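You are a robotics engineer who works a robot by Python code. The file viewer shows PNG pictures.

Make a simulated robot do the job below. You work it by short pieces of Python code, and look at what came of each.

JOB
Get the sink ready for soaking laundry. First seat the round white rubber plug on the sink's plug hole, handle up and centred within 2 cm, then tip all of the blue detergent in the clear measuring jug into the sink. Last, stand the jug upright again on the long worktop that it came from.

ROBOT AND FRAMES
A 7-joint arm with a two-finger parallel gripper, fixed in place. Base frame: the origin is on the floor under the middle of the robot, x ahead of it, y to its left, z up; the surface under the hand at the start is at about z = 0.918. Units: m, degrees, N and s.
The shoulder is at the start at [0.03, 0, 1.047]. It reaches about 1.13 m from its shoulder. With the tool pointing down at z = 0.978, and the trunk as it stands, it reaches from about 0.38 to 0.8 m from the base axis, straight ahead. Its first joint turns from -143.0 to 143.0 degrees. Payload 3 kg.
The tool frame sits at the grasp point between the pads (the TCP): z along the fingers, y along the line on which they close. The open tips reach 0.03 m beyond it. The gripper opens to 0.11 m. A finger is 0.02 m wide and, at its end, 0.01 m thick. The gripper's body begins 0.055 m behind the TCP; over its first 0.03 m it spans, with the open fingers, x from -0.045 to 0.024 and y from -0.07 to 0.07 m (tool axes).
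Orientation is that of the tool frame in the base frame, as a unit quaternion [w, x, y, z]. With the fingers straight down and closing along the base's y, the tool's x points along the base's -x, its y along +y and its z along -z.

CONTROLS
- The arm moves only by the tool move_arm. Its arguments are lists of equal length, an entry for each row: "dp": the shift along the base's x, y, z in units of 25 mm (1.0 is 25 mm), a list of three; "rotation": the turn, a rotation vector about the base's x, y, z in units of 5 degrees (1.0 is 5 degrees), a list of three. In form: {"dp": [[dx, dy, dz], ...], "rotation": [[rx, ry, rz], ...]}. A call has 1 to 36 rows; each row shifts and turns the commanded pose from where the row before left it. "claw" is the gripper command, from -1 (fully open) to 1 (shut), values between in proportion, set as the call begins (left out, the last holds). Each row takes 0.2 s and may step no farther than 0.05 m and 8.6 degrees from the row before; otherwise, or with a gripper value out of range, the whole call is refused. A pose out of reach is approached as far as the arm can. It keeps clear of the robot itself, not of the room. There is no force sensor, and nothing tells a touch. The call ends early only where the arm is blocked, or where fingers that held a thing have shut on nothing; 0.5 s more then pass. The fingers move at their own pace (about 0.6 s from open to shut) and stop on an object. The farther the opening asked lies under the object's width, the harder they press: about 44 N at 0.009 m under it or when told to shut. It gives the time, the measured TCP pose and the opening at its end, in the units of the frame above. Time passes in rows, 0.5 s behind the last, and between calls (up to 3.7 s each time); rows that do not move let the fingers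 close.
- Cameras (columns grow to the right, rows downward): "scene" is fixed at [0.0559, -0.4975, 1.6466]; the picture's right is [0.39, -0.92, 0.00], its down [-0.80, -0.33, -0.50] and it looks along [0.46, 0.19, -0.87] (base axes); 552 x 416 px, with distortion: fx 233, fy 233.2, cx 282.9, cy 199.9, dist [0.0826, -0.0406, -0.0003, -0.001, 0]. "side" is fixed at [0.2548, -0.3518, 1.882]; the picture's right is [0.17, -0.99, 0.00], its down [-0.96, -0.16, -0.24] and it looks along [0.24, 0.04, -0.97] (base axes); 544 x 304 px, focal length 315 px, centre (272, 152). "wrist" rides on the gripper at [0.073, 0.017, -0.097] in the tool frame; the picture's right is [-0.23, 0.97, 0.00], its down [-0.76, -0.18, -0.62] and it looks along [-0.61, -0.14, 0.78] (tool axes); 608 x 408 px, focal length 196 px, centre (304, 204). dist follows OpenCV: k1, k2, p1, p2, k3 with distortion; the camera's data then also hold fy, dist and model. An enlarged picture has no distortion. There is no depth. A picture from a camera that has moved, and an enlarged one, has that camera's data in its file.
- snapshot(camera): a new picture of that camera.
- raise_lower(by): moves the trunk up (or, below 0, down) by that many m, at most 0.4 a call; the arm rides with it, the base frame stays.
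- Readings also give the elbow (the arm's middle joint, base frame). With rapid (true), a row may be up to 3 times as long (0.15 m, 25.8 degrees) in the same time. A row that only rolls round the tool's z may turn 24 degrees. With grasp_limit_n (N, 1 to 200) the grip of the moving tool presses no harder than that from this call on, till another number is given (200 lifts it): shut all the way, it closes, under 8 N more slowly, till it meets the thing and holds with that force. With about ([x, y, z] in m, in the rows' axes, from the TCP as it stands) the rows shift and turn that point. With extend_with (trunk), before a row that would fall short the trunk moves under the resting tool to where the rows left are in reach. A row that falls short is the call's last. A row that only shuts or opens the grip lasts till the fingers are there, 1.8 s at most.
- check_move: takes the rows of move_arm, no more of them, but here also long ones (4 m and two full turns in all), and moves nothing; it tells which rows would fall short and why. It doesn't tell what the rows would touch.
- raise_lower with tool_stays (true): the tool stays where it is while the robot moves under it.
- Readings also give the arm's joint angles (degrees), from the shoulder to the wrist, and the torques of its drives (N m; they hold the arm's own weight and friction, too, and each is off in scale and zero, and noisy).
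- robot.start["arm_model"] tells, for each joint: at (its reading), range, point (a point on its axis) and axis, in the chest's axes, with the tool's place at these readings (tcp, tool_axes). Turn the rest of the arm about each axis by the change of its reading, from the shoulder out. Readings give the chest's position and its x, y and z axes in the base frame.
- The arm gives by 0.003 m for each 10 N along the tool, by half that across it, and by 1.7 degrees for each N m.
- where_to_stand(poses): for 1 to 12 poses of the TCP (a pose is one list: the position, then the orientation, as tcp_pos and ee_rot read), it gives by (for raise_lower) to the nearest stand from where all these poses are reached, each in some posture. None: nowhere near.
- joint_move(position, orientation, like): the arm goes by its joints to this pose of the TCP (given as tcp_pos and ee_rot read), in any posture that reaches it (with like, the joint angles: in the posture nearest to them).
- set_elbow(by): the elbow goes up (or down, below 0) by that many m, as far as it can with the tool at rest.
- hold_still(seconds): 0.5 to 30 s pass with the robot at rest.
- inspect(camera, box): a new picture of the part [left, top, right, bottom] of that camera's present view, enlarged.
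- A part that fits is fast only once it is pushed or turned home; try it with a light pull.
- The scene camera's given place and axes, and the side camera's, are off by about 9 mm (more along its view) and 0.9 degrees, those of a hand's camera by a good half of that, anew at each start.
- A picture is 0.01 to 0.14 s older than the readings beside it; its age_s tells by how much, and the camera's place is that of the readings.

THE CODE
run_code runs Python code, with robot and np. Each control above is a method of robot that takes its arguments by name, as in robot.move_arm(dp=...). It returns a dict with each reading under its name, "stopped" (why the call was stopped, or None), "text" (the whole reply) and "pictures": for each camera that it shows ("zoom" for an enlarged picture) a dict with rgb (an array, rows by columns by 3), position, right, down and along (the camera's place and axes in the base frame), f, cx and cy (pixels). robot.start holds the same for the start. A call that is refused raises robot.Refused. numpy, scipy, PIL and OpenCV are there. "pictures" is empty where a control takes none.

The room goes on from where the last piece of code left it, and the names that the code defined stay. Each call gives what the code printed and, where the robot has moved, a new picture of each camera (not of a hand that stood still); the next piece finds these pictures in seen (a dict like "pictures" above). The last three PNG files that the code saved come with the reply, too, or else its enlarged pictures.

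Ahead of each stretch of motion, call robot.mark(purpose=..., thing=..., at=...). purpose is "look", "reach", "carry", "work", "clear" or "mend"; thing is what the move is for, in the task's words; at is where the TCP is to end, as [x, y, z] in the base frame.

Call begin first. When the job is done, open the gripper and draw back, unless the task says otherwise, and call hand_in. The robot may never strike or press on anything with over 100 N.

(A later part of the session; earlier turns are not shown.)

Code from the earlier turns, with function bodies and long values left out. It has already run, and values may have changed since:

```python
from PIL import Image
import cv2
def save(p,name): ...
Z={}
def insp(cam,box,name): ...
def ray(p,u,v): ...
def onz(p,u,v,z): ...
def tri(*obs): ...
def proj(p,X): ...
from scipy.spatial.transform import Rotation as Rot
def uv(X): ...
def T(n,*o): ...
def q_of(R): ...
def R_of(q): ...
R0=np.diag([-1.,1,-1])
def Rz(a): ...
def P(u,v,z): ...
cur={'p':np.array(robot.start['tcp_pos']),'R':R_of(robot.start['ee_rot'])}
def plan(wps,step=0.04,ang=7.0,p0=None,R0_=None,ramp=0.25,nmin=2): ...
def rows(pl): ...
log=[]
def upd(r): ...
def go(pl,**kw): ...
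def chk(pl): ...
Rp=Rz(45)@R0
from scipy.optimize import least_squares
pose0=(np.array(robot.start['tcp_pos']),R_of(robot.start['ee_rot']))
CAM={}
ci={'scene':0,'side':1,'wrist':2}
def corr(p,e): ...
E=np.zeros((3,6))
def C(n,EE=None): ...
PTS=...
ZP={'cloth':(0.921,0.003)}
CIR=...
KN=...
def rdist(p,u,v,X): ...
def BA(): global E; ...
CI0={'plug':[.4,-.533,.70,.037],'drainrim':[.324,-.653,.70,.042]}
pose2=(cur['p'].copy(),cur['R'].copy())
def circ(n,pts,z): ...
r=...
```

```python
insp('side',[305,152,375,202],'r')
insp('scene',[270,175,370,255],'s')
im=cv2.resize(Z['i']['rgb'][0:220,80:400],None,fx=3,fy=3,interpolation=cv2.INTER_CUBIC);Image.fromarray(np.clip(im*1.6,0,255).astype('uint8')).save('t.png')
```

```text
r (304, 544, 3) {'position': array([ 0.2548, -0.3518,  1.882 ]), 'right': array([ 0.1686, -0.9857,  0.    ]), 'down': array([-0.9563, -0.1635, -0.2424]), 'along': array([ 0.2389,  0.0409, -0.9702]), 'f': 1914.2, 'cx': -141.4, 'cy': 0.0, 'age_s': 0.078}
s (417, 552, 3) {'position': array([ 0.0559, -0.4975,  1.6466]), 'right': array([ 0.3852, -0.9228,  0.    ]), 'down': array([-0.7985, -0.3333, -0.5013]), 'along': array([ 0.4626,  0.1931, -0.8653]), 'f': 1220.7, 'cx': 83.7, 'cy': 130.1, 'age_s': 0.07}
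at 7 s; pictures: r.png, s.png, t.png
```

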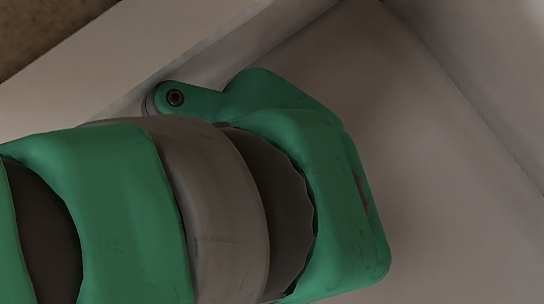

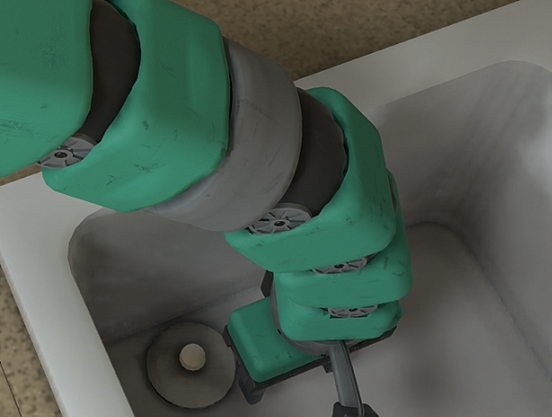

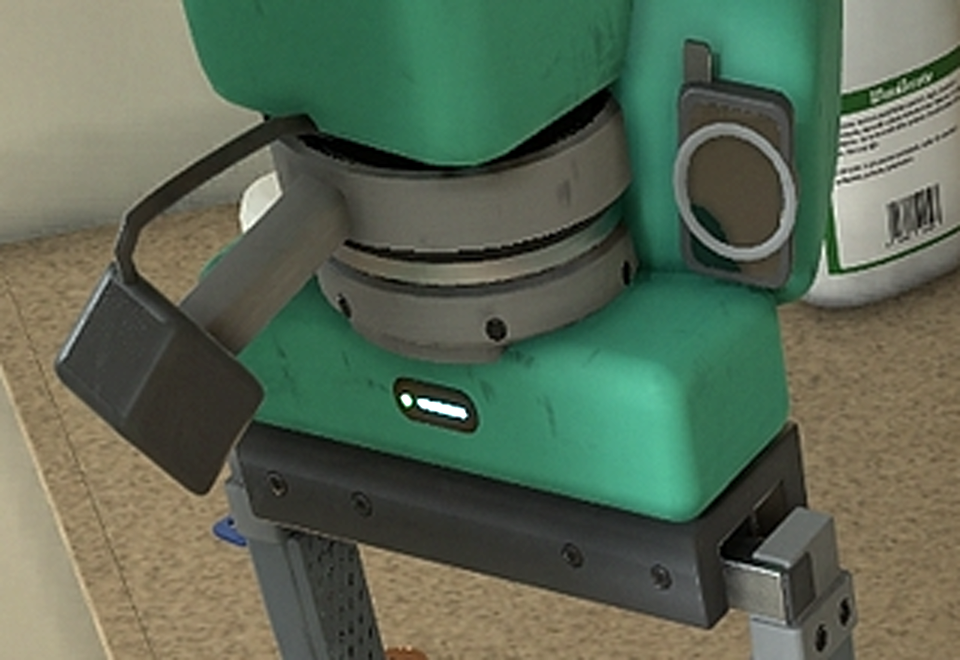

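```python
CAM['r']=(Z['r'],'side',None);CAM['s']=(Z['s'],'scene',None);CAM['q']=(Z['q'],'side',None)
def tool(X,po): return po[1].T@(X-po[0])
for z in (0.87,0.92,0.97,1.0):
    print(z,[tool(onz(C('r'),*q,z),pose2) for q in [(165,83),(255,68),(145,100),(335,115)]])
print('start view')
for q in [(360,10),(355,95),(300,95),(325,63),(320,0)]:
    o,d=ray(C('i'),*q)
    print(q,[tool(o+d*((pose0[0][1]+y-o[1])/d[1]),pose0) for y in (-0.04,-0.02)])
print('rim inner',[uv(onz(C('s'),*q,0.944)) for q in [(400,97),(500,63),(90,217),(68,258),(130,410)]])
print('rim inner side',[uv(onz(C('a'),*q,0.944)) for q in [(140,3),(60,62),(47,100),(180,300)]])
print('floor edge',[uv(onz(C('p'),*q,0.705)) for q in [(125,183),(200,153),(310,110)]],[uv(onz(C('o'),*q,0.705)) for q in [(10,375),(240,342)]],[uv(onz(C('j'),*q,0.705)) for q in [(170,383),(425,335)]])
print('wrist rim',[uv(onz(C('w1'),*q,0.944)) for q in [(0,320),(55,337),(100,346),(556,320),(607,267)]])
```

```text
0.87 [array([-0.0993, -0.0178, -0.0912]), array([-0.078 , -0.0623, -0.0912]), array([-0.0981, -0.0034, -0.0911]), array([-0.0332, -0.0813, -0.0912])]
0.92 [array([-0.0953, -0.0049, -0.1411]), array([-0.0751, -0.0472, -0.1412]), array([-0.0942,  0.0087, -0.1411]), array([-0.0325, -0.0653, -0.1412])]
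0.97 [array([-0.0914,  0.0079, -0.1911]), array([-0.0722, -0.0321, -0.1912]), array([-0.0903,  0.0209, -0.191 ]), array([-0.0318, -0.0492, -0.1912])]
1.0 [array([-0.089 ,  0.0157, -0.2211]), array([-0.0704, -0.0231, -0.2211]), array([-0.0879,  0.0282, -0.221 ]), array([-0.0314, -0.0396, -0.2211])]
start view
(360, 10) [array([-0.0883, -0.0398, -0.1169]), array([-0.1232, -0.0198, -0.1019])]
(355, 95) [array([-0.0702, -0.0399, -0.0777]), array([-0.1041, -0.0198, -0.0607])]
(300, 95) [array([-0.0064, -0.04  , -0.1032]), array([-0.037 , -0.0199, -0.0875])]
(325, 63) [array([-0.0392, -0.0399, -0.1072]), array([-0.0715, -0.0199, -0.0917])]
(320, 0) [array([-0.0431, -0.0399, -0.1372]), array([-0.0756, -0.0198, -0.1233])]
rim inner [array([-0.0112,  0.7714,  0.944 ]), array([-0.0092,  0.8493,  0.944 ]), array([-0.0074,  0.5423,  0.944 ]), array([0.0137, 0.5186, 0.944 ]), array([0.1177, 0.5155, 0.944 ])]
rim inner side [array([-0.0133,  0.627 ,  0.944 ]), array([-0.0116,  0.5477,  0.944 ]), array([0.0066, 0.5222, 0.944 ]), array([0.1839, 0.5168, 0.944 ])]
floor edge [array([-0.0019,  0.5626,  0.705 ]), array([-0.0022,  0.6124,  0.705 ]), array([-0.002 ,  0.6871,  0.705 ])] [array([-0.0025,  0.7063,  0.705 ]), array([-0.0046,  0.6307,  0.705 ])] [array([-0.004 ,  0.7367,  0.705 ]), array([-0.005 ,  0.6153,  0.705 ])]
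wrist rim [array([0.0749, 0.8749, 0.944 ]), array([0.0403, 0.8718, 0.944 ]), array([0.0142, 0.8567, 0.944 ]), array([-0.0104,  0.5071,  0.944 ]), array([0.0573, 0.5194, 0.944 ])]
at 7 s; pictures: none, as the robot has not moved
```

```python
def rot(ax,a): return Rot.from_rotvec(np.radians(a)*np.array(ax,float)).as_matrix()
def FK(q,dz=0,l5=0.063):
    p=np.array([0.0298,-0.0004,1.1312-0.0835+dz]);R=rot([0,0,-1],q[0]);pts=[p.copy()]
    def adv(l):
        nonlocal p;p=p+R[:,2]*l;pts.append(p)
    adv(0.085)
    for n,ax,a in ((3,[0,1,0],q[1]),(2,[1,0,0],q[2]),(4,[0,1,0],q[3])):
        M=rot(ax,a)
        for i in range(n): R=R@M;adv(0.072)
    R=R@rot([0,0,1],q[4]);adv(l5);M=rot([0,1,0],q[5])
    for l in (0.072,0.072,0.06): R=R@M;adv(l)
    R=R@rot([0,0,1],q[6]);adv(0.135)
    return np.array(pts),R
for r in [robot.start]+log:
    pts,R=FK(r['joint angles']);print(pts[-1]-r['tcp_pos'],pts[9]-r['elbow'],np.degrees(Rot.from_matrix(R.T@R_of(r['ee_rot'])).as_rotvec()))
RNG=np.array(robot.start['arm_model']['range'])
def IK(p,R,q0,dz=0,fix3=None):
    q0=np.array(q0,float);wt=np.array([1,3,2,4,1,3,1])
    def f(q):
        pts,RR=FK(q,dz);return np.r_[(pts[-1]-p)*1000,Rot.from_matrix(RR.T@R).as_rotvec()*300,(q-q0)*0.01*wt,0 if fix3 is None else (q[2]-fix3)*0.5]
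    s=least_squares(f,np.clip(q0,RNG[:,0]+.01,RNG[:,1]-.01),bounds=(RNG[:,0],RNG[:,1]));return s.x,np.linalg.norm(s.fun[:6])
def segd(X,a,b):
    t=np.clip((X-a)@(b-a)/((b-a)@(b-a)),0,1);return np.linalg.norm(X-a-t*(b-a))
def d_sink(X):
    u,v,z=uv(X);k=np.clip((0.944-z)/0.24,0,1)
    h=min(u-(-0.011+0.008*k),0.46-u,v-(0.517+0.02*k),0.87-v)
    if h>0: return min(np.hypot(h,max(z-0.944,0)),z-0.703)
    d1=np.linalg.norm([max(-0.05-u,0),max(0.483-v,0),max(z-0.944,0)])
    d2=np.hypot(max(0.445-v,0),max(z-0.918,0))
    return min(d1,d2)
def d_tap(X):
    return min(segd(X,P(0.302,0.725,1.09),P(0.301,0.765,1.135))-0.028,segd(X,P(0.301,0.765,1.135),P(0.301,0.94,1.135))-0.022,segd(X,P(0.25,0.945,1.0),P(0.35,0.945,1.0))-0.04)
def d_cab(X):
    u,v,z=uv(X);return min(np.linalg.norm([max(-0.16-u,0),max(0.725-v,0),max(1.38-z,0)]),np.linalg.norm([max(0.19-u,0),max(0.68-v,0),max(1.42-z,0)]))
HAND=np.array([[x,y,z] for x in (-0.045,0.024) for y in (-0.07,0.07) for z in (-0.055,-0.10)]+[[-0.078,y,z] for y in(-0.045,0.03) for z in (-0.075,-0.19)]+[[-0.10,0,-0.09],[-0.095,0.01,-0.19]]+[[0.073+a,0.017+b,-0.11+c] for a in(-.01,0.03) for b in(-.02,.025) for c in (-.025,.02)])
def clear(p,R,q0,dz=0,fix3=None):
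    q,e=IK(p,R,q0,dz,fix3);pts,_=FK(q,dz);A=pts[5:-1];A=np.r_[A,(A[1:]+A[:-1])/2]
    H=p+HAND@R.T
    return q,f"q {np.round(q)} err {e:.1f} arm sink {min(map(d_sink,A))-0.058:.3f} tap {min(map(d_tap,A))-0.058:.3f} cab {min(map(d_cab,A))-0.065:.3f} | hand sink {min(map(d_sink,H)):.3f} tap {min(map(d_tap,H)):.3f}"
qn=log[-1]['joint angles']
def Rt(yaw,th): return Rz(yaw)@R0@rot([0,1,0],-th)
print(uv(Rt(45,30)[:,2]))
for th in (25,30):
  for yaw in (35,45,55):
    R=Rt(yaw,th)
    for f3 in (None,0): print('pick',th,yaw,clear(P(0.038,0.614,0.715)-0.03*R[:,2],R,qn,fix3=f3)[1])
  for yaw in (0,15,30,45):
    R=Rt(yaw,th)
    for f3 in (None,0): print('place',th,yaw,clear(P(0.226,0.70,0.735)-0.03*R[:,2],R,qn,fix3=f3)[1])
```

```text
[0.0004 0.0004 0.0043] [-0.0016  0.0004  0.0026] [0.0142 0.1871 0.1465]
[-0.0014 -0.0014  0.002 ] [ 0.0021 -0.0009 -0.0031] [ 0.0155 -0.2085 -0.1139]
[-0.0019 -0.0012  0.0009] [ 0.0009  0.0007 -0.0004] [ 0.0891 -0.0245 -0.1466]
[-0.5   -0.    -0.866]
pick 25 35 q [  29.   29.   25.   13.   26.   18. -132.] err 0.0 arm sink 0.014 tap 0.152 cab 0.271 | hand sink 0.005 tap 0.255
pick 25 35 q [  63.   28.    0.   17.   40.   14. -131.] err 0.0 arm sink 0.015 tap 0.143 cab 0.248 | hand sink 0.005 tap 0.255
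pick 25 45 q [  32.   30.   22.   12.   24.   20. -137.] err 0.0 arm sink 0.031 tap 0.139 cab 0.265 | hand sink 0.006 tap 0.260
pick 25 45 q [  62.   28.    0.   15.   33.   16. -133.] err 0.0 arm sink 0.032 tap 0.131 cab 0.247 | hand sink 0.006 tap 0.260
pick 25 55 q [  35.   30.   19.   11.   22.   21. -141.] err 0.0 arm sink 0.044 tap 0.130 cab 0.261 | hand sink 0.007 tap 0.266
pick 25 55 q [  62.   29.    0.   13.   28.   18. -136.] err 0.0 arm sink 0.044 tap 0.122 cab 0.247 | hand sink 0.007 tap 0.266
place 25 0 q [  50.   32.   17.    7.   34.   20. -102.] err 0.0 arm sink 0.043 tap 0.068 cab 0.289 | hand sink 0.029 tap 0.098
place 25 0 q [ 75.  31.   0.  10.  33.  16. -97.] err 0.0 arm sink 0.043 tap 0.067 cab 0.280 | hand sink 0.029 tap 0.098
place 25 15 q [  58.   34.   12.    4.   31.   24. -109.] err 0.0 arm sink 0.058 tap 0.052 cab 0.293 | hand sink 0.057 tap 0.099
place 25 15 q [  75.   33.    0.    5.   28.   21. -104.] err 0.0 arm sink 0.058 tap 0.052 cab 0.289 | hand sink 0.057 tap 0.099
place 25 30 q [  69.   37.    4.   -2.   27.   29. -111.] err 0.0 arm sink 0.057 tap 0.039 cab 0.298 | hand sink 0.076 tap 0.103
place 25 30 q [  75.   37.    0.   -2.   24.   28. -109.] err 0.0 arm sink 0.058 tap 0.039 cab 0.298 | hand sink 0.076 tap 0.103
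place 25 45 q [  73.   37.    1.   -3.   22.   30. -121.] err 19.9 arm sink 0.064 tap 0.027 cab 0.288 | hand sink 0.071 tap 0.107
place 25 45 q [  73.   37.    1.   -3.   22.   30. -121.] err 19.9 arm sink 0.063 tap 0.027 cab 0.288 | hand sink 0.071 tap 0.107
pick 30 35 q [  32.   30.   24.   13.   31.   19. -137.] err 0.0 arm sink 0.009 tap 0.145 cab 0.279 | hand sink 0.002 tap 0.241
pick 30 35 q [  65.   28.    0.   16.   44.   15. -136.] err 0.0 arm sink 0.011 tap 0.135 cab 0.259 | hand sink 0.002 tap 0.241
pick 30 45 q [  36.   30.   21.   11.   29.   21. -140.] err 0.0 arm sink 0.029 tap 0.129 cab 0.273 | hand sink 0.013 tap 0.245
pick 30 45 q [  65.   29.    0.   14.   36.   18. -136.] err 0.0 arm sink 0.030 tap 0.120 cab 0.259 | hand sink 0.013 tap 0.245
pick 30 55 q [  39.   31.   17.   10.   27.   23. -143.] err 0.0 arm sink 0.046 tap 0.117 cab 0.270 | hand sink 0.018 tap 0.251
pick 30 55 q [  64.   30.    0.   12.   30.   20. -138.] err 0.0 arm sink 0.046 tap 0.109 cab 0.260 | hand sink 0.018 tap 0.251
place 30 0 q [  51.   32.   18.    7.   40.   20. -108.] err 0.0 arm sink 0.025 tap 0.085 cab 0.302 | hand sink 0.022 tap 0.100
place 30 0 q [  77.   31.    0.   10.   41.   16. -105.] err 0.0 arm sink 0.026 tap 0.085 cab 0.292 | hand sink 0.022 tap 0.100
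place 30 15 q [  60.   34.   11.    3.   37.   24. -112.] err 0.0 arm sink 0.042 tap 0.069 cab 0.307 | hand sink 0.051 tap 0.099
place 30 15 q [  77.   33.    0.    5.   33.   22. -108.] err 0.0 arm sink 0.042 tap 0.070 cab 0.305 | hand sink 0.051 tap 0.099
place 30 30 q [  75.   37.    1.   -2.   29.   29. -112.] err 6.5 arm sink 0.047 tap 0.057 cab 0.310 | hand sink 0.067 tap 0.100
place 30 30 q [  76.   37.    1.   -2.   29.   29. -112.] err 6.5 arm sink 0.047 tap 0.057 cab 0.310 | hand sink 0.067 tap 0.100
place 30 45 q [  74.   37.    1.   -3.   26.   31. -123.] err 30.3 arm sink 0.059 tap 0.041 cab 0.296 | hand sink 0.062 tap 0.103
place 30 45 q [  74.   37.    1.   -3.   26.   31. -123.] err 30.3 arm sink 0.059 tap 0.041 cab 0.296 | hand sink 0.062 tap 0.103
at 7 s; pictures: none, as the robot has not moved
```

```python
Rg=Rt(55,30)
K=np.array([0.407,-0.4615,0.715])
pre=K-(0.03+0.042)*Rg[:,2]
pl=plan([(pre,Rg)],step=0.02,ang=5.5)
q=qn
for p,g in zip(*pl):
    q,t=clear(p,g.as_matrix(),q);print(uv(p+0.03*g.as_matrix()[:,2]),t)
r=chk(pl)
if r.get('every row is in reach') is not None and 'every row is in reach' in r['text']:
    robot.mark(purpose='reach',thing='round white rubber plug',at=(K-0.03*Rg[:,2]).tolist())
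    go(pl)
```

```text
[0.0887 0.6674 0.749 ] q [  27.   29.   20.   10.   -3.   18. -110.] err 0.0 arm sink 0.041 tap 0.153 cab 0.224 | hand sink 0.000 tap 0.187
[0.0874 0.6654 0.7489] q [  27.   29.   20.   10.   -2.   18. -112.] err 0.0 arm sink 0.043 tap 0.149 cab 0.224 | hand sink 0.000 tap 0.188
[0.0836 0.6593 0.7488] q [  29.   29.   20.   10.    2.   18. -117.] err 0.0 arm sink 0.050 tap 0.138 cab 0.225 | hand sink 0.003 tap 0.191
[0.0786 0.6511 0.7489] q [  31.   29.   20.   11.    7.   19. -123.] err 0.0 arm sink 0.059 tap 0.124 cab 0.227 | hand sink 0.010 tap 0.198
[0.0736 0.6429 0.7492] q [  34.   29.   19.   11.   11.   20. -129.] err 0.0 arm sink 0.068 tap 0.112 cab 0.231 | hand sink 0.017 tap 0.207
[0.0687 0.6345 0.7497] q [  36.   29.   19.   10.   16.   21. -134.] err 0.0 arm sink 0.065 tap 0.101 cab 0.236 | hand sink 0.025 tap 0.217
[0.0639 0.6262 0.7504] q [  39.   29.   18.   10.   19.   23. -138.] err 0.0 arm sink 0.059 tap 0.093 cab 0.243 | hand sink 0.032 tap 0.224
[0.0604 0.6199 0.7511] q [  41.   30.   17.   10.   22.   24. -141.] err 0.0 arm sink 0.054 tap 0.088 cab 0.249 | hand sink 0.026 tap 0.216
[0.0592 0.6178 0.7514] q [  41.   30.   17.   10.   23.   24. -142.] err 0.0 arm sink 0.053 tap 0.087 cab 0.251 | hand sink 0.024 tap 0.214
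8 every row is in reach
t: 9.1
tcp_pos: [0.3879, -0.4919, 0.7767]
ee_rot: [0.23, -0.442, 0.859, 0.118]
width: 0.0551
joint angles: [39.0, 30.1, 18.8, 9.4, 23.1, 24.8, -141.8]
joint torques: [-1.85, -25.54, -1.24, -3.17, 1.17, 0.18, 0.06]
elbow: [0.265, -0.4336, 1.161]
joints allow a turn about the tool's z of: [310.0, -30.0]
trunk travel left (down, up): [-0.425, 0.065]
chest position: [0.0003, -0.0004, 1.1313]
chest axes: [[1.0, 0.0, -0.0004], [0.0, 1.0, 0.0], [0.0004, 0.0, 1.0]]
uv [0.0735 0.6221 0.7767]
at 9 s; pictures: scene, wrist, side
```

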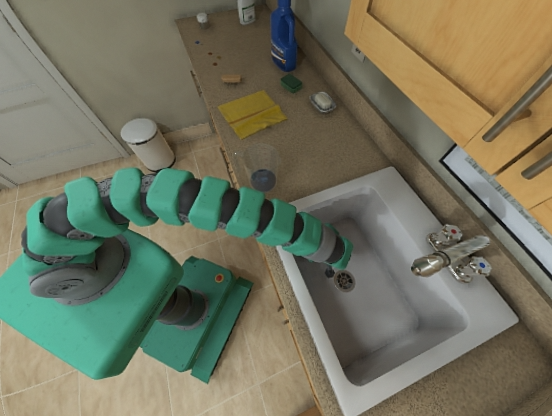

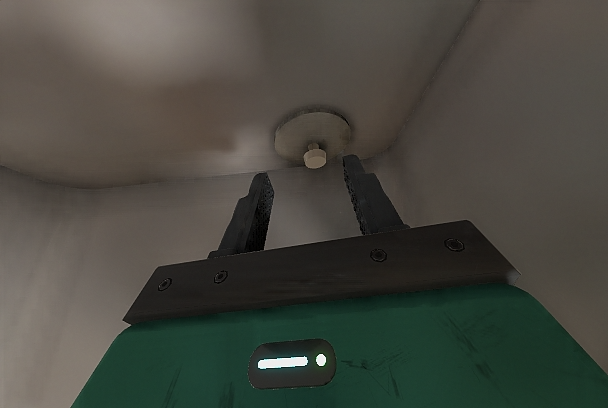

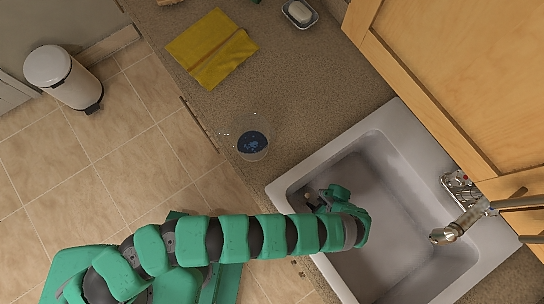

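```python
pose3=(cur['p'].copy(),cur['R'].copy())
insp('wrist',[245,100,385,194],'u')
insp('side',[285,172,365,222],'v')
CAM['u']=(Z['u'],'wrist',pose3);CAM['v']=(Z['v'],'side',None)
for n in 'uv': Image.fromarray(np.clip(Z[n]['rgb']*1.8,0,255).astype('uint8')).save(n+'.png')
```

```text
u (408, 608, 3) {'position': array([ 0.3095, -0.5729,  0.8256]), 'right': array([-0.6793,  0.7249,  0.115 ]), 'down': array([0.3482, 0.1803, 0.9199]), 'along': array([ 0.646 ,  0.6649, -0.3749]), 'f': 851.1, 'cx': 256.3, 'cy': 451.4, 'age_s': 0.028}
v (304, 544, 3) {'position': array([ 0.2548, -0.3518,  1.882 ]), 'right': array([ 0.1686, -0.9857,  0.    ]), 'down': array([-0.9563, -0.1635, -0.2424]), 'along': array([ 0.2389,  0.0409, -0.9702]), 'f': 1914.2, 'cx': -50.2, 'cy': -121.6, 'age_s': 0.053}
at 9 s; pictures: u.png, v.png
```

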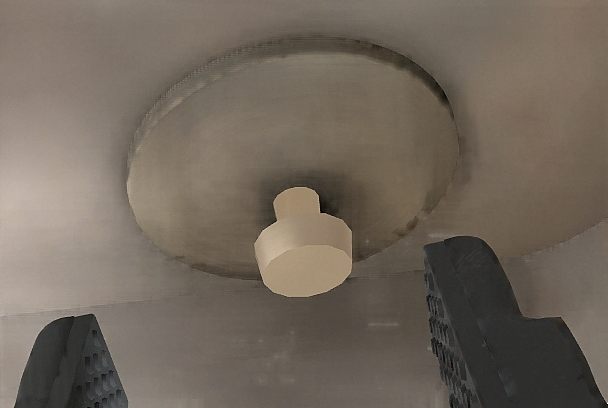

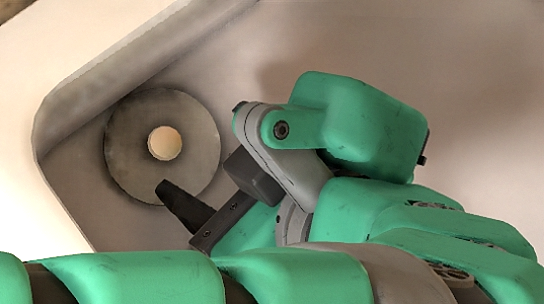

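```python
PTS['knob2']=[('u',307,270.5),('v',164,142),('p',233,196)]
CIR['plug2']=[('u',q) for q in [(128,190),(150,240),(200,270),(255,280),(380,249),(440,197),(458,150),(320,54),(400,66),(230,70),(160,116)]]+[('v',q) for q in [(105,147),(221,147),(162,88),(150,205)]]+[('p',q) for q in [(171,207),(292,212),(229,152),(235,267)]]+[('o',q) for q in [(167,232),(426,180),(320,100),(200,296),(397,125),(400,250)]]
CI0['plug2']=[.407,-.4615,.705,.0355]
O=BA()
print(tool(O['knob2'],pose3),tool(O['plug2'][:3],pose3))
c=O['plug2']
for n,q,r_ in (('stem base',(295,187),0.005),('head bottom',(298,214),0.0105),('head top',(304,245),0.0105),('disc bottom',(310,38),0.0355)):
    o,d=ray(C('u'),*q);h=np.linalg.norm(c[:2]-o[:2])-r_;print(n,o[2]+d[2]*h/np.linalg.norm(d[:2]))
# housing outline in the tool frame
for q in [(233,112),(262,120),(305,73),(222,165)]:
    o,d=ray(C('v'),*q);ot=tool(o,pose3);dt=pose3[1].T@d
    print(q,[ot+dt*(z-ot[2])/dt[2] for z in (-0.08,-0.11,-0.14,-0.17)])
```

```text
cost 33.91443953317278 150 max 3.591016193697207
[[ 0.0137 -0.0071 -0.0004 -0.0004  0.0003 -0.005 ]
 [ 0.0007 -0.0001  0.0019  0.001  -0.0014 -0.0108]
 [-0.0059  0.0013 -0.0079 -0.0058  0.0194 -0.0039]]
knob [ 0.408  -0.5378  0.728 ] [0.0918 0.6688 0.728 ] [0.0017 0.0015 0.0049]
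drain [ 0.3315 -0.6578  0.7054] [0.2307 0.6995 0.7054] [0.0012 0.0018 0.0048]
FL [ 0.3733 -0.3097  0.9477] [-0.045   0.483   0.9477] [0.0034 0.0028 0.0109]
BL [ 0.7444 -0.6753  0.9387] [-0.0489  1.0039  0.9387] [0.0038 0.0032 0.006 ]
liq [ 0.5078 -0.2528  0.9357] [-0.1803  0.5378  0.9357] [0.0016 0.0016 0.0027]
cloth [ 0.659  -0.0707  0.9213] [-0.416   0.516   0.9213] [0.0022 0.0021 0.0024]
tapknob [ 0.2992 -0.728   1.1257] [0.3032 0.7264 1.1257] [0.0026 0.0043 0.0089]
tapcap [ 0.3255 -0.7541  1.1591] [0.3031 0.7634 1.1591] [0.0029 0.0048 0.0088]
red [ 0.4909 -0.8474  1.0294] [0.2521 0.9463 1.0294] [0.0041 0.0047 0.0083]
knob2 [ 0.4028 -0.4589  0.7288] [0.0397 0.6093 0.7288] [0.0012 0.0016 0.0012]
plug [ 0.4073 -0.5384  0.7108  0.0356] [0.0927 0.6687 0.7108] [0.0014 0.0014 0.0035 0.0004]
drainrim [ 0.332  -0.6573  0.7071  0.0412] [0.23   0.6996 0.7071] [0.0013 0.0017 0.0051 0.0005]
plug2 [ 0.4023 -0.46    0.7076  0.0361] [0.0408 0.6098 0.7076] [0.0011 0.0013 0.0009 0.0003]
[-0.0069  0.0071  0.0592] [0.0048 0.0068 0.077 ]
stem base 0.7119022320090108
head bottom 0.7228967787331031
head top 0.7304337394608273
disc bottom 0.7043631944490448
(233, 112) [array([-0.072, -0.005, -0.08 ]), array([-0.0898,  0.0017, -0.11  ]), array([-0.1077,  0.0085, -0.14  ]), array([-0.1256,  0.0153, -0.17  ])]
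(262, 120) [array([-0.0562, -0.0144, -0.08  ]), array([-0.0746, -0.0073, -0.11  ]), array([-0.0931, -0.0003, -0.14  ]), array([-0.1115,  0.0068, -0.17  ])]
(305, 73) [array([-0.0578, -0.0486, -0.08  ]), array([-0.0761, -0.0403, -0.11  ]), array([-0.0945, -0.032 , -0.14  ]), array([-0.1128, -0.0237, -0.17  ])]
(222, 165) [array([-0.0543,  0.0174, -0.08  ]), array([-0.0728,  0.0234, -0.11  ]), array([-0.0912,  0.0294, -0.14  ]), array([-0.1097,  0.0353, -0.17  ])]
at 9 s; pictures: none, as the robot has not moved
```

```python
PE={}
def C(n,EE=None,PP=None):
    p,c,po=CAM[n];q=corr(p,(E if EE is None else EE)[ci[c]])
    PP=PE if PP is None else PP
    if po is not None and id(po) in PP:
        e=PP[id(po)];M=Rot.from_rotvec(e[3:]).as_matrix()
        q['position']=po[0]+e[:3]+M@(q['position']-po[0])
        for k in ('right','down','along'): q[k]=M@q[k]
    return q
def tp(po,PP=None):
    e=(PE if PP is None else PP).get(id(po),np.zeros(6));return po[0]+e[:3],Rot.from_rotvec(e[3:]).as_matrix()@po[1]
def BA():
    global E,PE
    names=list(PTS);cn=list(CIR);pos=list({id(v[2]):0 for v in CAM.values() if v[2] is not None})
    x0=np.r_[np.zeros(18),np.concatenate([tri(*[(C(n),u,v) for n,u,v in PTS[k]])[0] for k in names]),np.concatenate([CI0[k] for k in cn]),np.zeros(6*len(pos))]
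    b=18+3*len(names);b2=b+4*len(cn);lab=[]
    def res(x):
        lab.clear();PP={k:x[b2+6*i:b2+6*i+6] for i,k in enumerate(pos)}
        EE=x[:18].reshape(3,6);cs={n:C(n,EE,PP) for n in CAM};out=[]
        def add(l,v): out.append(v);lab.extend([l]*len(v))
        sg=np.array([.005,.005,.008,.009,.009,.009]);add('E',np.r_[EE[0]/sg,EE[1]/sg,EE[2]/sg/.6])
        for k in pos: add('pose',PP[k]/[.0015,.0015,.0015,.004,.004,.004])
        for i,k in enumerate(names):
            X=x[18+3*i:21+3*i]
            for n,u,v in PTS[k]: add(k+n,(proj(cs[n],X)-[u,v])/(0.8 if cs[n]['f']<400 else 1.5))
            if k in ZP: add('z',[(X[2]-ZP[k][0])/ZP[k][1]])
        for i,k in enumerate(cn):
            c=x[b+4*i:b+4*i+4]
            for n,q in CIR[k]:
                Y=onz(cs[n],*q,c[2]);add(k+n+str(q),[(np.linalg.norm(Y-c[:3])-c[3])/(1.2*np.linalg.norm(Y-cs[n]['position'])/cs[n]['f']+.0002)])
        for kk,cc in (('knob','plug'),('knob2','plug2')):
            i=names.index(kk);j=cn.index(cc);add('axis',(x[18+3*i:20+3*i]-x[b+4*j:b+4*j+2])/0.0007)
        for n,po,t,u,v in KN:
            a,B=tp(po,PP);add('kn'+n,rdist(cs[n],u,v,a+B@np.array(t))[0]/0.002)
        return np.concatenate(out)
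    s=least_squares(res,x0,loss='soft_l1',x_scale=0.01);x=s.x;E=x[:18].reshape(3,6);PE={k:x[b2+6*i:b2+6*i+6] for i,k in enumerate(pos)}
    sd=np.sqrt(np.diag(np.linalg.inv(s.jac.T@s.jac)))
    print('cost',s.cost,len(s.fun),[(lab[i],round(s.fun[i],1)) for i in np.argsort(-np.abs(s.fun))[:5]]);print(E);print(np.array(list(PE.values())))
    out={}
    for i,k in enumerate(names): out[k]=x[18+3*i:21+3*i];print(k,out[k],uv(out[k]),sd[18+3*i:21+3*i])
    for i,k in enumerate(cn): out[k]=x[b+4*i:b+4*i+4];print(k,out[k],uv(out[k][:3]),sd[b+4*i:b+4*i+4])
    return out
O=BA()
print(tool(O['knob2'],tp(pose3)),tool(O['plug2'][:3],tp(pose3)))
for q in [(424,245),(94,314)]:
    o,d=ray(C('u'),*q);po=tp(pose3);ot=tool(o,po);dt=po[1].T@d;print(ot+dt*(0.03-ot[2])/dt[2])
for q in [(444,173),(162,231),(190,305)]:
    o,d=ray(C('m'),*q);po=tp(pose2);ot=tool(o,po);dt=po[1].T@d;print(ot+dt*(0.03-ot[2])/dt[2])
```

```text
cost 22.00836092950597 178 [('knob2v', np.float64(2.8)), ('plug2p(292, 212)', np.float64(2.6)), ('E', np.float64(1.7)), ('pose', np.float64(-1.6)), ('plug2p(171, 207)', np.float64(-1.6))]
[[ 0.0085 -0.006   0.0031  0.0026  0.0062  0.0016]
 [-0.      0.001   0.0066  0.0046 -0.     -0.0016]
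 [-0.0032  0.0008 -0.0016 -0.0058  0.0033  0.0009]]
[[ 0.0006  0.0001  0.0001 -0.0017 -0.0034  0.0017]
 [-0.0011  0.0005 -0.0001  0.0009  0.0012 -0.    ]
 [-0.0003  0.0012  0.0007  0.0014  0.0005  0.0002]
 [ 0.0002 -0.0024 -0.0009 -0.0001  0.0013 -0.0002]]
knob [ 0.4096 -0.5367  0.7253] [0.0899 0.6691 0.7253] [0.0021 0.0018 0.0045]
drain [ 0.3322 -0.6551  0.7021] [0.2283 0.6981 0.7021] [0.0019 0.0023 0.0054]
FL [ 0.3762 -0.3085  0.9461] [-0.0479  0.4841  0.9461] [0.0037 0.003  0.0111]
BL [ 0.7403 -0.6752  0.9429] [-0.0461  1.0009  0.9429] [0.004  0.0035 0.0054]
liq [ 0.5107 -0.2529  0.9353] [-0.1823  0.54    0.9353] [0.0021 0.0018 0.003 ]
cloth [ 0.6622 -0.0736  0.9223] [-0.4162  0.5203  0.9223] [0.0027 0.0023 0.0026]
tapknob [ 0.2981 -0.7254  1.1226] [0.3022 0.7237 1.1226] [0.0029 0.0045 0.0088]
tapcap [ 0.3239 -0.7516  1.1563] [0.3024 0.7605 1.1563] [0.0033 0.005  0.0087]
red [ 0.4882 -0.8458  1.0283] [0.2529 0.9432 1.0283] [0.0045 0.005  0.0082]
knob2 [ 0.4056 -0.4588  0.7264] [0.0376 0.6112 0.7264] [0.0018 0.0018 0.0025]
plug [ 0.4095 -0.537   0.7059  0.0356] [0.0901 0.6693 0.7059] [0.002  0.0018 0.0042 0.0004]
drainrim [ 0.3325 -0.6546  0.7046  0.0411] [0.2277 0.698  0.7046] [0.002  0.0022 0.0057 0.0005]
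plug2 [ 0.4056 -0.4589  0.7046  0.0358] [0.0378 0.6113 0.7046] [0.0017 0.0018 0.0026 0.0004]
[-0.0092  0.0064  0.0623] [0.0018 0.0063 0.0811]
[0.0073 0.0274 0.03  ]
[ 0.0075 -0.0296  0.03  ]
[0.0095 0.0286 0.03  ]
[ 0.01   -0.0276  0.03  ]
[-0.0086 -0.028   0.03  ]
at 9 s; pictures: none, as the robot has not moved
```

```python
pg=pose3[0]+pose3[1]@np.array([-0.0070,0.0062,0.0432])
robot.mark(purpose='reach',thing='round white rubber plug',at=pg.tolist())
go(plan([(pg,Rg)],step=0.015))
r=robot.move_arm(dp=[[0,0,0]],rotation=[[0,0,0]],claw=1,grasp_limit_n=25);upd(r)
print(pg)
pose4=(cur['p'].copy(),cur['R'].copy())
def winsp(box,n,po,g=1.8):
    insp('wrist',box,n);CAM[n]=(Z[n],'wrist',po);Image.fromarray(np.clip(Z[n]['rgb']*g,0,255).astype('uint8')).save(n+'.png')
winsp([230,105,390,212],'w',pose4)
```

```text
t: 10.2
tcp_pos: [0.4013, -0.4667, 0.7438]
ee_rot: [0.229, -0.446, 0.857, 0.12]
width: 0.0551
joint angles: [38.2, 30.8, 17.9, 10.3, 25.9, 23.1, -143.2]
joint torques: [-1.62, -25.72, -0.36, -4.37, 0.85, 0.61, -0.01]
elbow: [0.2763, -0.4249, 1.1358]
joints allow a turn about the tool's z of: [310.0, -30.0]
trunk travel left (down, up): [-0.425, 0.065]
chest position: [0.0004, -0.0005, 1.1312]
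chest axes: [[1.0, 0.0, -0.0005], [0.0, 1.0, 0.0001], [0.0005, -0.0001, 1.0]]
uv [0.0462 0.6138 0.7438]
t: 12.2
tcp_pos: [0.4009, -0.4671, 0.7439]
ee_rot: [0.229, -0.448, 0.856, 0.121]
width: 0.0196
joint angles: [38.2, 30.8, 17.8, 10.1, 25.7, 23.3, -143.2]
joint torques: [-2.2, -24.08, -1.56, -2.61, 0.93, -0.35, -0.03]
elbow: [0.2779, -0.4269, 1.1364]
joints allow a turn about the tool's z of: [310.0, -30.0]
trunk travel left (down, up): [-0.425, 0.065]
chest position: [0.0003, -0.0004, 1.1313]
chest axes: [[1.0, 0.0, -0.0004], [0.0, 1.0, 0.0], [0.0004, 0.0, 1.0]]
uv [0.0468 0.6138 0.7439]
[ 0.3989 -0.4658  0.7428]
w (408, 608, 3) {'position': array([ 0.3218, -0.5494,  0.7911]), 'right': array([-0.6896,  0.7144,  0.1182]), 'down': array([0.3476, 0.1833, 0.9196]), 'along': array([ 0.6353,  0.6752, -0.3748]), 'f': 745.2, 'cx': 281.2, 'cy': 376.9, 'age_s': 0.047}
at 12 s; pictures: scene, wrist, side, w.png
```

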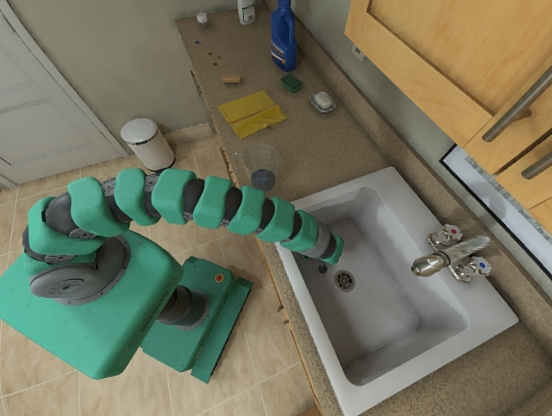

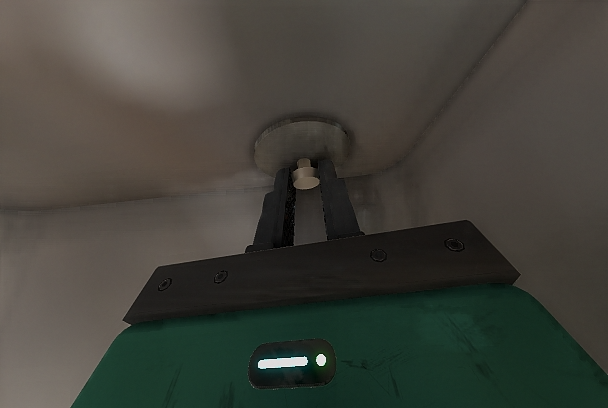

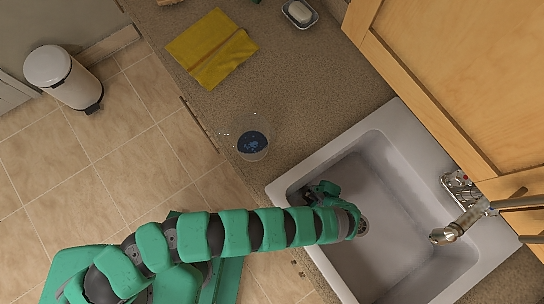

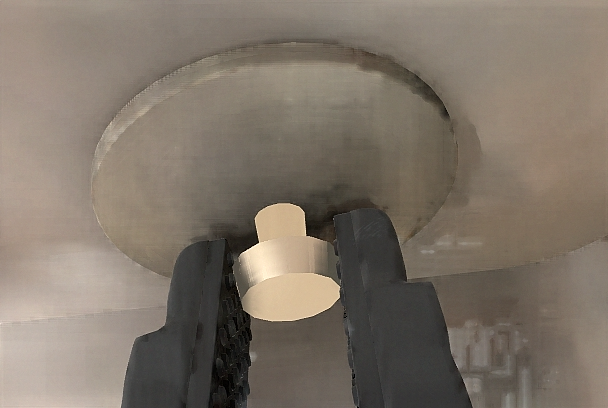

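```python
def ontool(n,q,ax,val):
    po=tp(CAM[n][2]);o,d=ray(C(n),*q);ot=tool(o,po);dt=po[1].T@d;return ot+dt*(val-ot[ax])/dt[ax]
print(circ('w',[(92,190),(110,240),(165,278),(410,236),(445,195),(457,155),(320,59),(220,68),(125,127)],0.7046))
print(onz(C('w'),290,297,0.7264))
pc=circ('w',[(92,190),(110,240),(165,278),(410,236),(445,195),(457,155),(320,59),(220,68),(125,127)],0.7046)[0]
plug_t=tool(pc,pose4);print(plug_t)
def at_plug(X,dyaw):
    R=Rz(dyaw)@pose4[1];return (np.array(X)-R@plug_t,R)
D=np.array([0.3325,-0.6546,0.7046])
pl=plan([at_plug(pc+P(0.015,0.008,0.03),-1),at_plug(P(0.14,0.675,0.755),-22),at_plug(D+[0,0,0.028],-40)],step=0.03,ang=6)
q=log[-1]['joint angles']
for p,g in zip(*pl):
    q,t=clear(p,g.as_matrix(),q);print(uv(p+g.as_matrix()@plug_t),t)
r=chk(pl)
```

```text
(array([ 0.4061, -0.4591,  0.7046]), array([0.0375, 0.6118, 0.7046]), np.float64(0.0359), np.float64(0.0008))
[ 0.4063 -0.4586  0.7264]
[0.0114 0.0002 0.0388]
[0.0375 0.6118 0.7046] q [  38.   31.   18.   10.   26.   23. -143.] err 0.0 arm sink 0.044 tap 0.120 cab 0.267 | hand sink 0.014 tap 0.255
[0.0391 0.6126 0.7096] q [  38.   31.   18.   10.   26.   23. -143.] err 0.0 arm sink 0.045 tap 0.117 cab 0.264 | hand sink 0.016 tap 0.251
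[0.0448 0.6155 0.724 ] q [  39.   30.   18.   10.   24.   24. -142.] err 0.0 arm sink 0.049 tap 0.108 cab 0.257 | hand sink 0.020 tap 0.238
[0.0597 0.6244 0.7387] q [  40.   30.   18.   10.   24.   24. -140.] err 0.0 arm sink 0.055 tap 0.090 cab 0.251 | hand sink 0.030 tap 0.215
[0.0812 0.6399 0.7468] q [  42.   30.   18.    9.   26.   24. -136.] err 0.0 arm sink 0.064 tap 0.072 cab 0.251 | hand sink 0.044 tap 0.186
[0.1049 0.6563 0.7521] q [  44.   31.   17.    8.   28.   25. -131.] err 0.0 arm sink 0.072 tap 0.054 cab 0.252 | hand sink 0.056 tap 0.157
[0.1302 0.6708 0.7548] q [  47.   31.   16.    7.   30.   25. -127.] err 0.0 arm sink 0.076 tap 0.042 cab 0.256 | hand sink 0.066 tap 0.130
[0.1567 0.681  0.754 ] q [  50.   32.   16.    6.   32.   25. -123.] err 0.0 arm sink 0.074 tap 0.037 cab 0.263 | hand sink 0.069 tap 0.107
[0.184  0.6894 0.7485] q [  53.   33.   15.    5.   34.   25. -119.] err 0.0 arm sink 0.069 tap 0.041 cab 0.274 | hand sink 0.066 tap 0.091
[0.2084 0.695  0.7406] q [  56.   33.   14.    4.   35.   25. -115.] err 0.0 arm sink 0.061 tap 0.050 cab 0.287 | hand sink 0.060 tap 0.086
[0.223  0.6974 0.7347] q [  57.   34.   13.    4.   36.   25. -112.] err 0.0 arm sink 0.054 tap 0.058 cab 0.295 | hand sink 0.055 tap 0.087
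[0.2278 0.698  0.7326] q [  58.   34.   13.    3.   36.   25. -112.] err 0.0 arm sink 0.051 tap 0.061 cab 0.298 | hand sink 0.054 tap 0.088
11 every row is in reach
at 12 s; pictures: scene, wrist, side
```

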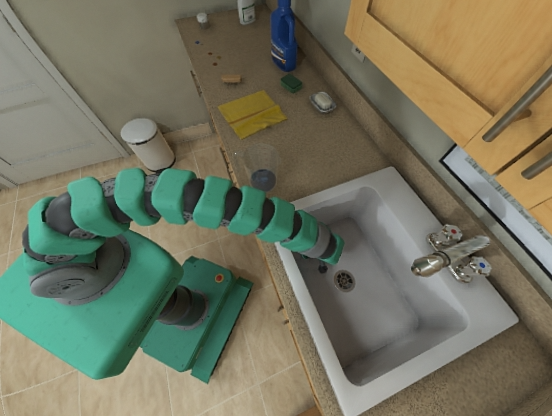

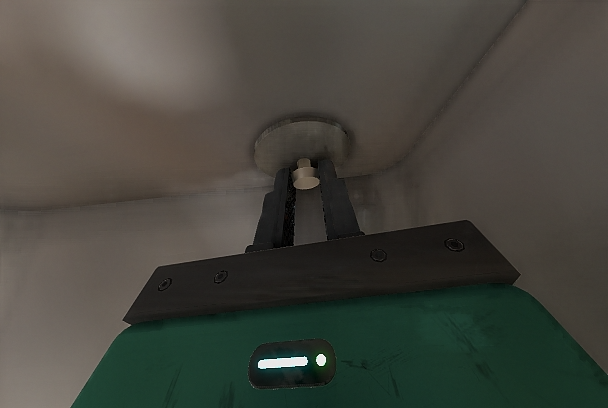

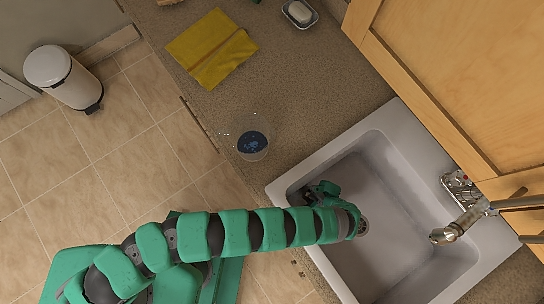

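```python
pl=plan([at_plug(pc+P(0.015,0.007,0.026),-1),at_plug(P(0.14,0.665,0.748),-23),at_plug(D+[0,0,0.028],-40)],step=0.03,ang=6)
robot.mark(purpose='carry',thing='round white rubber plug',at=at_plug(D+[0,0,0.003],-40)[0].tolist())
go(pl)
pose5=(cur['p'].copy(),cur['R'].copy())
winsp([205,65,400,196],'x',pose5,1.5)
insp('scene',[305,250,385,310],'y')
print(pose5[0]+pose5[1]@plug_t)
```

```text
t: 15.0
tcp_pos: [0.3213, -0.658, 0.7718]
ee_rot: [0.256, -0.128, 0.958, 0.037]
width: 0.0194
joint angles: [59.7, 33.8, 11.9, 3.7, 35.8, 24.5, -111.7]
joint torques: [-2.27, -29.9, -0.02, -6.25, 1.56, 0.35, -0.15]
elbow: [0.1657, -0.4957, 1.1116]
joints allow a turn about the tool's z of: [280.0, -60.0]
trunk travel left (down, up): [-0.425, 0.065]
chest position: [-0.0002, 0.0001, 1.1325]
chest axes: [[1.0, 0.0, -0.0003], [0.0, 1.0, 0.0001], [0.0003, -0.0001, 1.0]]
uv [0.2381 0.6925 0.7718]
x (408, 608, 3) {'position': array([ 0.2097, -0.671 ,  0.8201]), 'right': array([-0.0681,  0.9905,  0.1197]), 'down': array([ 0.3836, -0.0847,  0.9196]), 'along': array([ 0.921 ,  0.1085, -0.3741]), 'f': 610.7, 'cx': 308.7, 'cy': 432.9, 'age_s': 0.032}
y (417, 552, 3) {'position': array([ 0.0559, -0.4975,  1.6466]), 'right': array([ 0.3852, -0.9228,  0.    ]), 'down': array([-0.7985, -0.3333, -0.5013]), 'along': array([ 0.4626,  0.1931, -0.8653]), 'f': 1633.8, 'cx': -153.2, 'cy': -344.2, 'age_s': 0.082}
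[ 0.3303 -0.6551  0.7325]
at 15 s; pictures: scene, wrist, side, x.png, y.png
```

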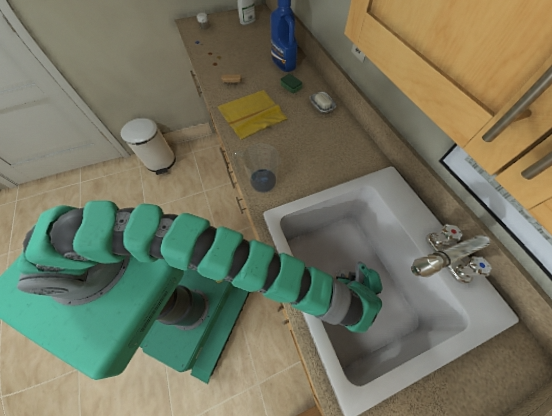

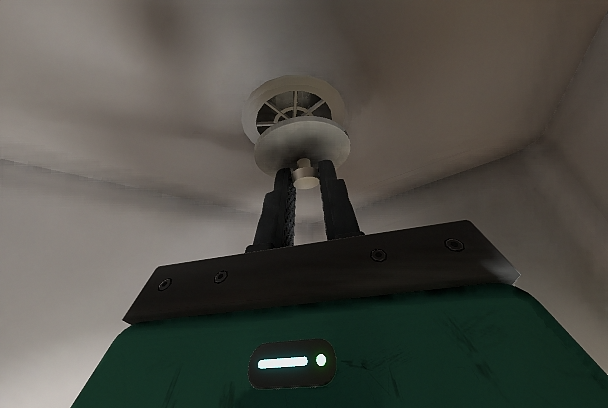

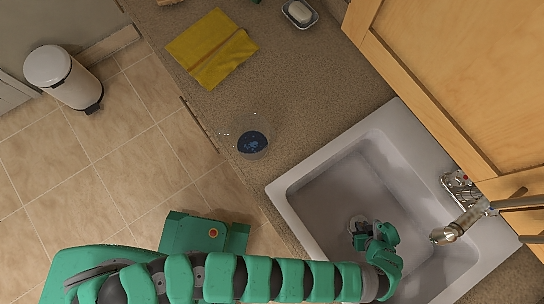

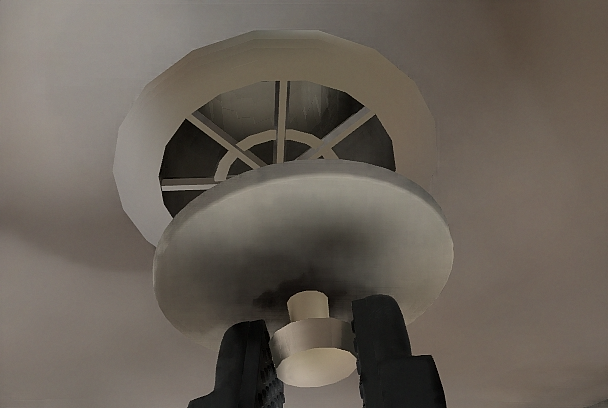

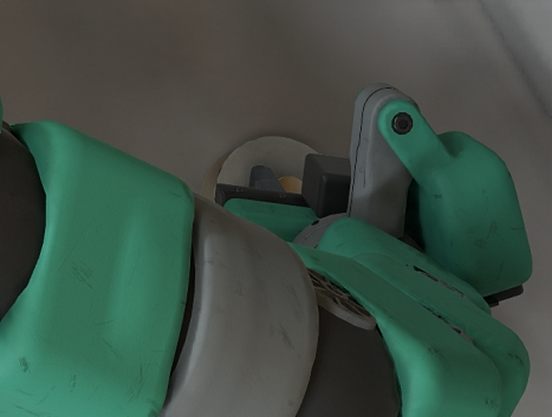

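```python
ring=[(152,245),(124,208),(112,171),(119,128),(146,85),(194,49),(255,30),(319,30),(375,49),(415,84),(435,124)]
for z in (0.699,0.702,0.705): print(circ('x',ring,z))
print(circ('x',[(153,275),(170,320),(213,351),(410,320),(442,285),(453,255),(335,175),(250,182),(180,228)],0.7325))
CIR['drainrim']+=[('x',q) for q in ring]
O=BA()
print('drain in pose5 tool frame',tool(O['drainrim'][:3],tp(pose5)), pose5[0]+pose5[1]@tool(O['drainrim'][:3],tp(pose5)))
```

```text
(array([ 0.3346, -0.6585,  0.699 ]), array([0.229 , 0.7023, 0.699 ]), np.float64(0.0423), np.float64(0.0003))
(array([ 0.3315, -0.6589,  0.702 ]), array([0.2315, 0.7004, 0.702 ]), np.float64(0.0412), np.float64(0.0003))
(array([ 0.3285, -0.6593,  0.705 ]), array([0.234 , 0.6985, 0.705 ]), np.float64(0.0402), np.float64(0.0003))
(array([ 0.334 , -0.6557,  0.7325]), array([0.2275, 0.6998, 0.7325]), np.float64(0.0362), np.float64(0.0009))
cost 23.643100744450386 201 [('plug2p(292, 212)', np.float64(2.9)), ('knob2v', np.float64(2.7)), ('pose', np.float64(-2.1)), ('E', np.float64(1.6)), ('plug2p(171, 207)', np.float64(-1.6))]
[[ 0.008  -0.0064  0.0013  0.0017  0.0074  0.0016]
 [-0.      0.0011  0.005   0.0043  0.0005 -0.0021]
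 [-0.003   0.0008 -0.0016 -0.0043  0.0028 -0.0002]]
[[ 0.0008  0.0001  0.0002 -0.0021 -0.004   0.0019]
 [-0.0011 -0.0003 -0.0002 -0.0001  0.0012  0.0006]
 [-0.0004  0.0007  0.0005  0.0011  0.0004  0.0002]
 [ 0.     -0.0032 -0.001   0.0001  0.0013 -0.0002]
 [-0.     -0.      0.     -0.      0.      0.    ]
 [ 0.0002  0.0019  0.      0.0007  0.0002  0.0001]]
knob [ 0.4093 -0.5378  0.7248] [0.0909 0.6697 0.7248] [0.002  0.0016 0.0044]
drain [ 0.332  -0.6568  0.7004] [0.2297 0.6992 0.7004] [0.0019 0.0021 0.0049]
FL [ 0.3757 -0.309   0.9465] [-0.0471  0.4842  0.9465] [0.0037 0.0029 0.0112]
BL [ 0.7407 -0.6764  0.9428] [-0.0455  1.002   0.9428] [0.0039 0.0035 0.0053]
liq [ 0.5104 -0.2534  0.9353] [-0.1818  0.5401  0.9353] [0.0021 0.0018 0.003 ]
cloth [ 0.662  -0.0739  0.9223] [-0.4158  0.5204  0.9223] [0.0027 0.0023 0.0026]
tapknob [ 0.2977 -0.7267  1.1228] [0.3033 0.7244 1.1228] [0.0029 0.0045 0.0087]
tapcap [ 0.3237 -0.7529  1.1566] [0.3035 0.7613 1.1566] [0.0032 0.005  0.0087]
red [ 0.4883 -0.8476  1.0282] [0.254  0.9447 1.0282] [0.0045 0.005  0.0082]
knob2 [ 0.4051 -0.4597  0.7262] [0.0386 0.6115 0.7262] [0.0017 0.0017 0.0024]
plug [ 0.4093 -0.5381  0.7052  0.0356] [0.0911 0.6699 0.7052] [0.002  0.0016 0.004  0.0004]
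drainrim [ 0.3325 -0.6567  0.701   0.0415] [0.2293 0.6995 0.701 ] [0.0018 0.0018 0.0024 0.0004]
plug2 [ 0.4051 -0.4598  0.7044  0.0357] [0.0387 0.6116 0.7044] [0.0017 0.0016 0.0025 0.0004]
drain in pose5 tool frame [ 0.0263 -0.004   0.0666] [ 0.3323 -0.6587  0.7009]
at 15 s; pictures: none, as the robot has not moved
```

```python
tg=cur['p']+np.array([0.0,-0.003,-0.0282])
robot.mark(purpose='carry',thing='round white rubber plug',at=tg.tolist())
go(plan([(tg,cur['R'])],step=0.01))
pose6=(cur['p'].copy(),cur['R'].copy())
winsp([225,95,395,208],'x2',pose6,1.5)
print(pose6[0]+pose6[1]@plug_t)
```

```text
t: 16.1
tcp_pos: [0.3212, -0.6615, 0.7435]
ee_rot: [0.257, -0.129, 0.957, 0.036]
width: 0.0194
joint angles: [68.7, 35.0, 5.8, 2.7, 35.0, 23.8, -108.9]
joint torques: [-1.67, -30.21, -0.58, -4.65, 1.38, 0.12, -0.08]
elbow: [0.155, -0.5008, 1.0875]
joints allow a turn about the tool's z of: [280.0, -70.0]
trunk travel left (down, up): [-0.425, 0.065]
chest position: [-0.0001, 0.0001, 1.1322]
chest axes: [[1.0, 0.0, -0.0003], [0.0, 1.0, 0.0001], [0.0003, -0.0001, 1.0]]
uv [0.2406 0.6949 0.7435]
x2 (408, 608, 3) {'position': array([ 0.2095, -0.6737,  0.7918]), 'right': array([-0.0669,  0.991 ,  0.1165]), 'down': array([ 0.3828, -0.0823,  0.9202]), 'along': array([ 0.9214,  0.1061, -0.3739]), 'f': 701.3, 'cx': 282.5, 'cy': 391.8, 'age_s': 0.049}
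[ 0.3303 -0.6586  0.7042]
at 16 s; pictures: scene, wrist, side, x2.png
```

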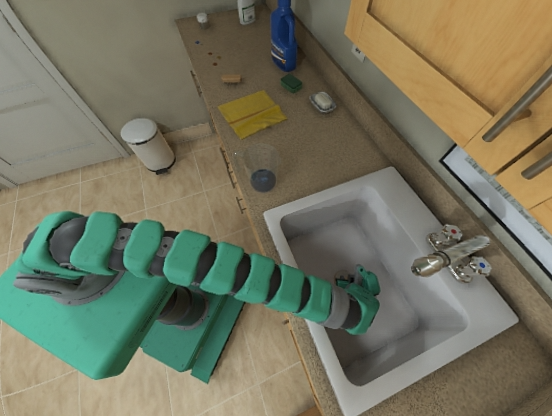

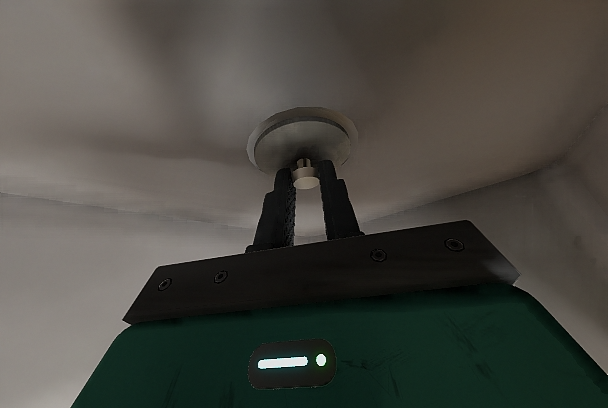

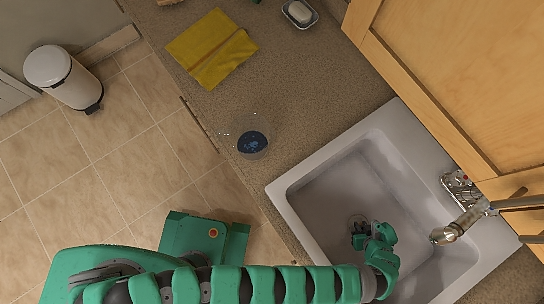

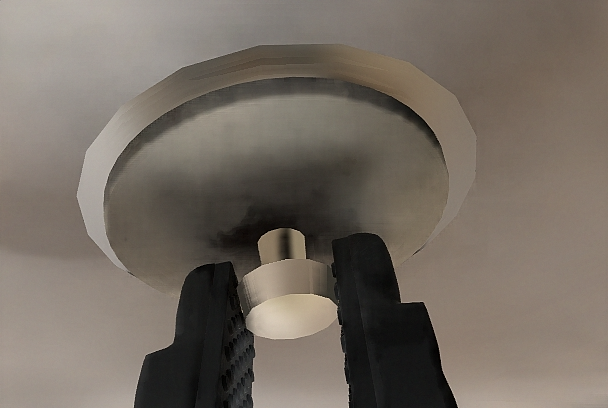

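```python
ring2=[(125,271),(88,235),(77,196),(86,152),(120,107),(180,68),(258,45),(340,44),(410,62),(456,98),(476,139),(475,178),(456,215)]
for z in (0.699,0.701,0.703): print(circ('x2',ring2,z))
for z in (0.699,0.701,0.703): print('bottom',circ('x2',[(110,175),(150,124),(220,88),(300,77),(370,88),(425,123)],z))
insp('side',[208,112,262,160],'ha')
insp('scene',[222,135,285,198],'hb')
def enh(n,s=2):
    im=Z[n]['rgb'].astype(float);im=cv2.resize(im,None,fx=s,fy=s,interpolation=cv2.INTER_CUBIC)
    lab=cv2.cvtColor(np.clip(im,0,255).astype('uint8'),cv2.COLOR_RGB2LAB).astype(float)
    m=np.median(lab.reshape(-1,3),0);lab=(lab-m)*[2.2,3,4]+[130,128,135]
    Image.fromarray(cv2.cvtColor(np.clip(lab,0,255).astype('uint8'),cv2.COLOR_LAB2RGB)).save(n+'.png')
enh('ha');enh('hb');enh('e')
CAM['ha']=(Z['ha'],'side',None);CAM['hb']=(Z['hb'],'scene',None)
```

```text
(array([ 0.334 , -0.6576,  0.699 ]), array([0.2288, 0.7012, 0.699 ]), np.float64(0.0425), np.float64(0.0002))
(array([ 0.3314, -0.658 ,  0.701 ]), array([0.2309, 0.6996, 0.701 ]), np.float64(0.0416), np.float64(0.0002))
(array([ 0.3287, -0.6584,  0.703 ]), array([0.2331, 0.698 , 0.703 ]), np.float64(0.0407), np.float64(0.0002))
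bottom (array([ 0.3349, -0.6583,  0.699 ]), array([0.2287, 0.7023, 0.699 ]), np.float64(0.0362), np.float64(0.0001))
bottom (array([ 0.3322, -0.6587,  0.701 ]), array([0.2309, 0.7007, 0.701 ]), np.float64(0.0355), np.float64(0.0001))
bottom (array([ 0.3295, -0.6591,  0.703 ]), array([0.2331, 0.699 , 0.703 ]), np.float64(0.0347), np.float64(0.0001))
ha (304, 544, 3) {'position': array([ 0.2548, -0.3518,  1.882 ]), 'right': array([ 0.1686, -0.9857,  0.    ]), 'down': array([-0.9563, -0.1635, -0.2424]), 'along': array([ 0.2389,  0.0409, -0.9702]), 'f': 1994.0, 'cx': 506.3, 'cy': 253.3, 'age_s': 0.107}
hb (417, 552, 3) {'position': array([ 0.0559, -0.4975,  1.6466]), 'right': array([ 0.3852, -0.9228,  0.    ]), 'down': array([-0.7985, -0.3333, -0.5013]), 'along': array([ 0.4626,  0.1931, -0.8653]), 'f': 1553.9, 'cx': 470.7, 'cy': 429.9, 'age_s': 0.099}
at 16 s; pictures: ha.png, hb.png, e.png
```

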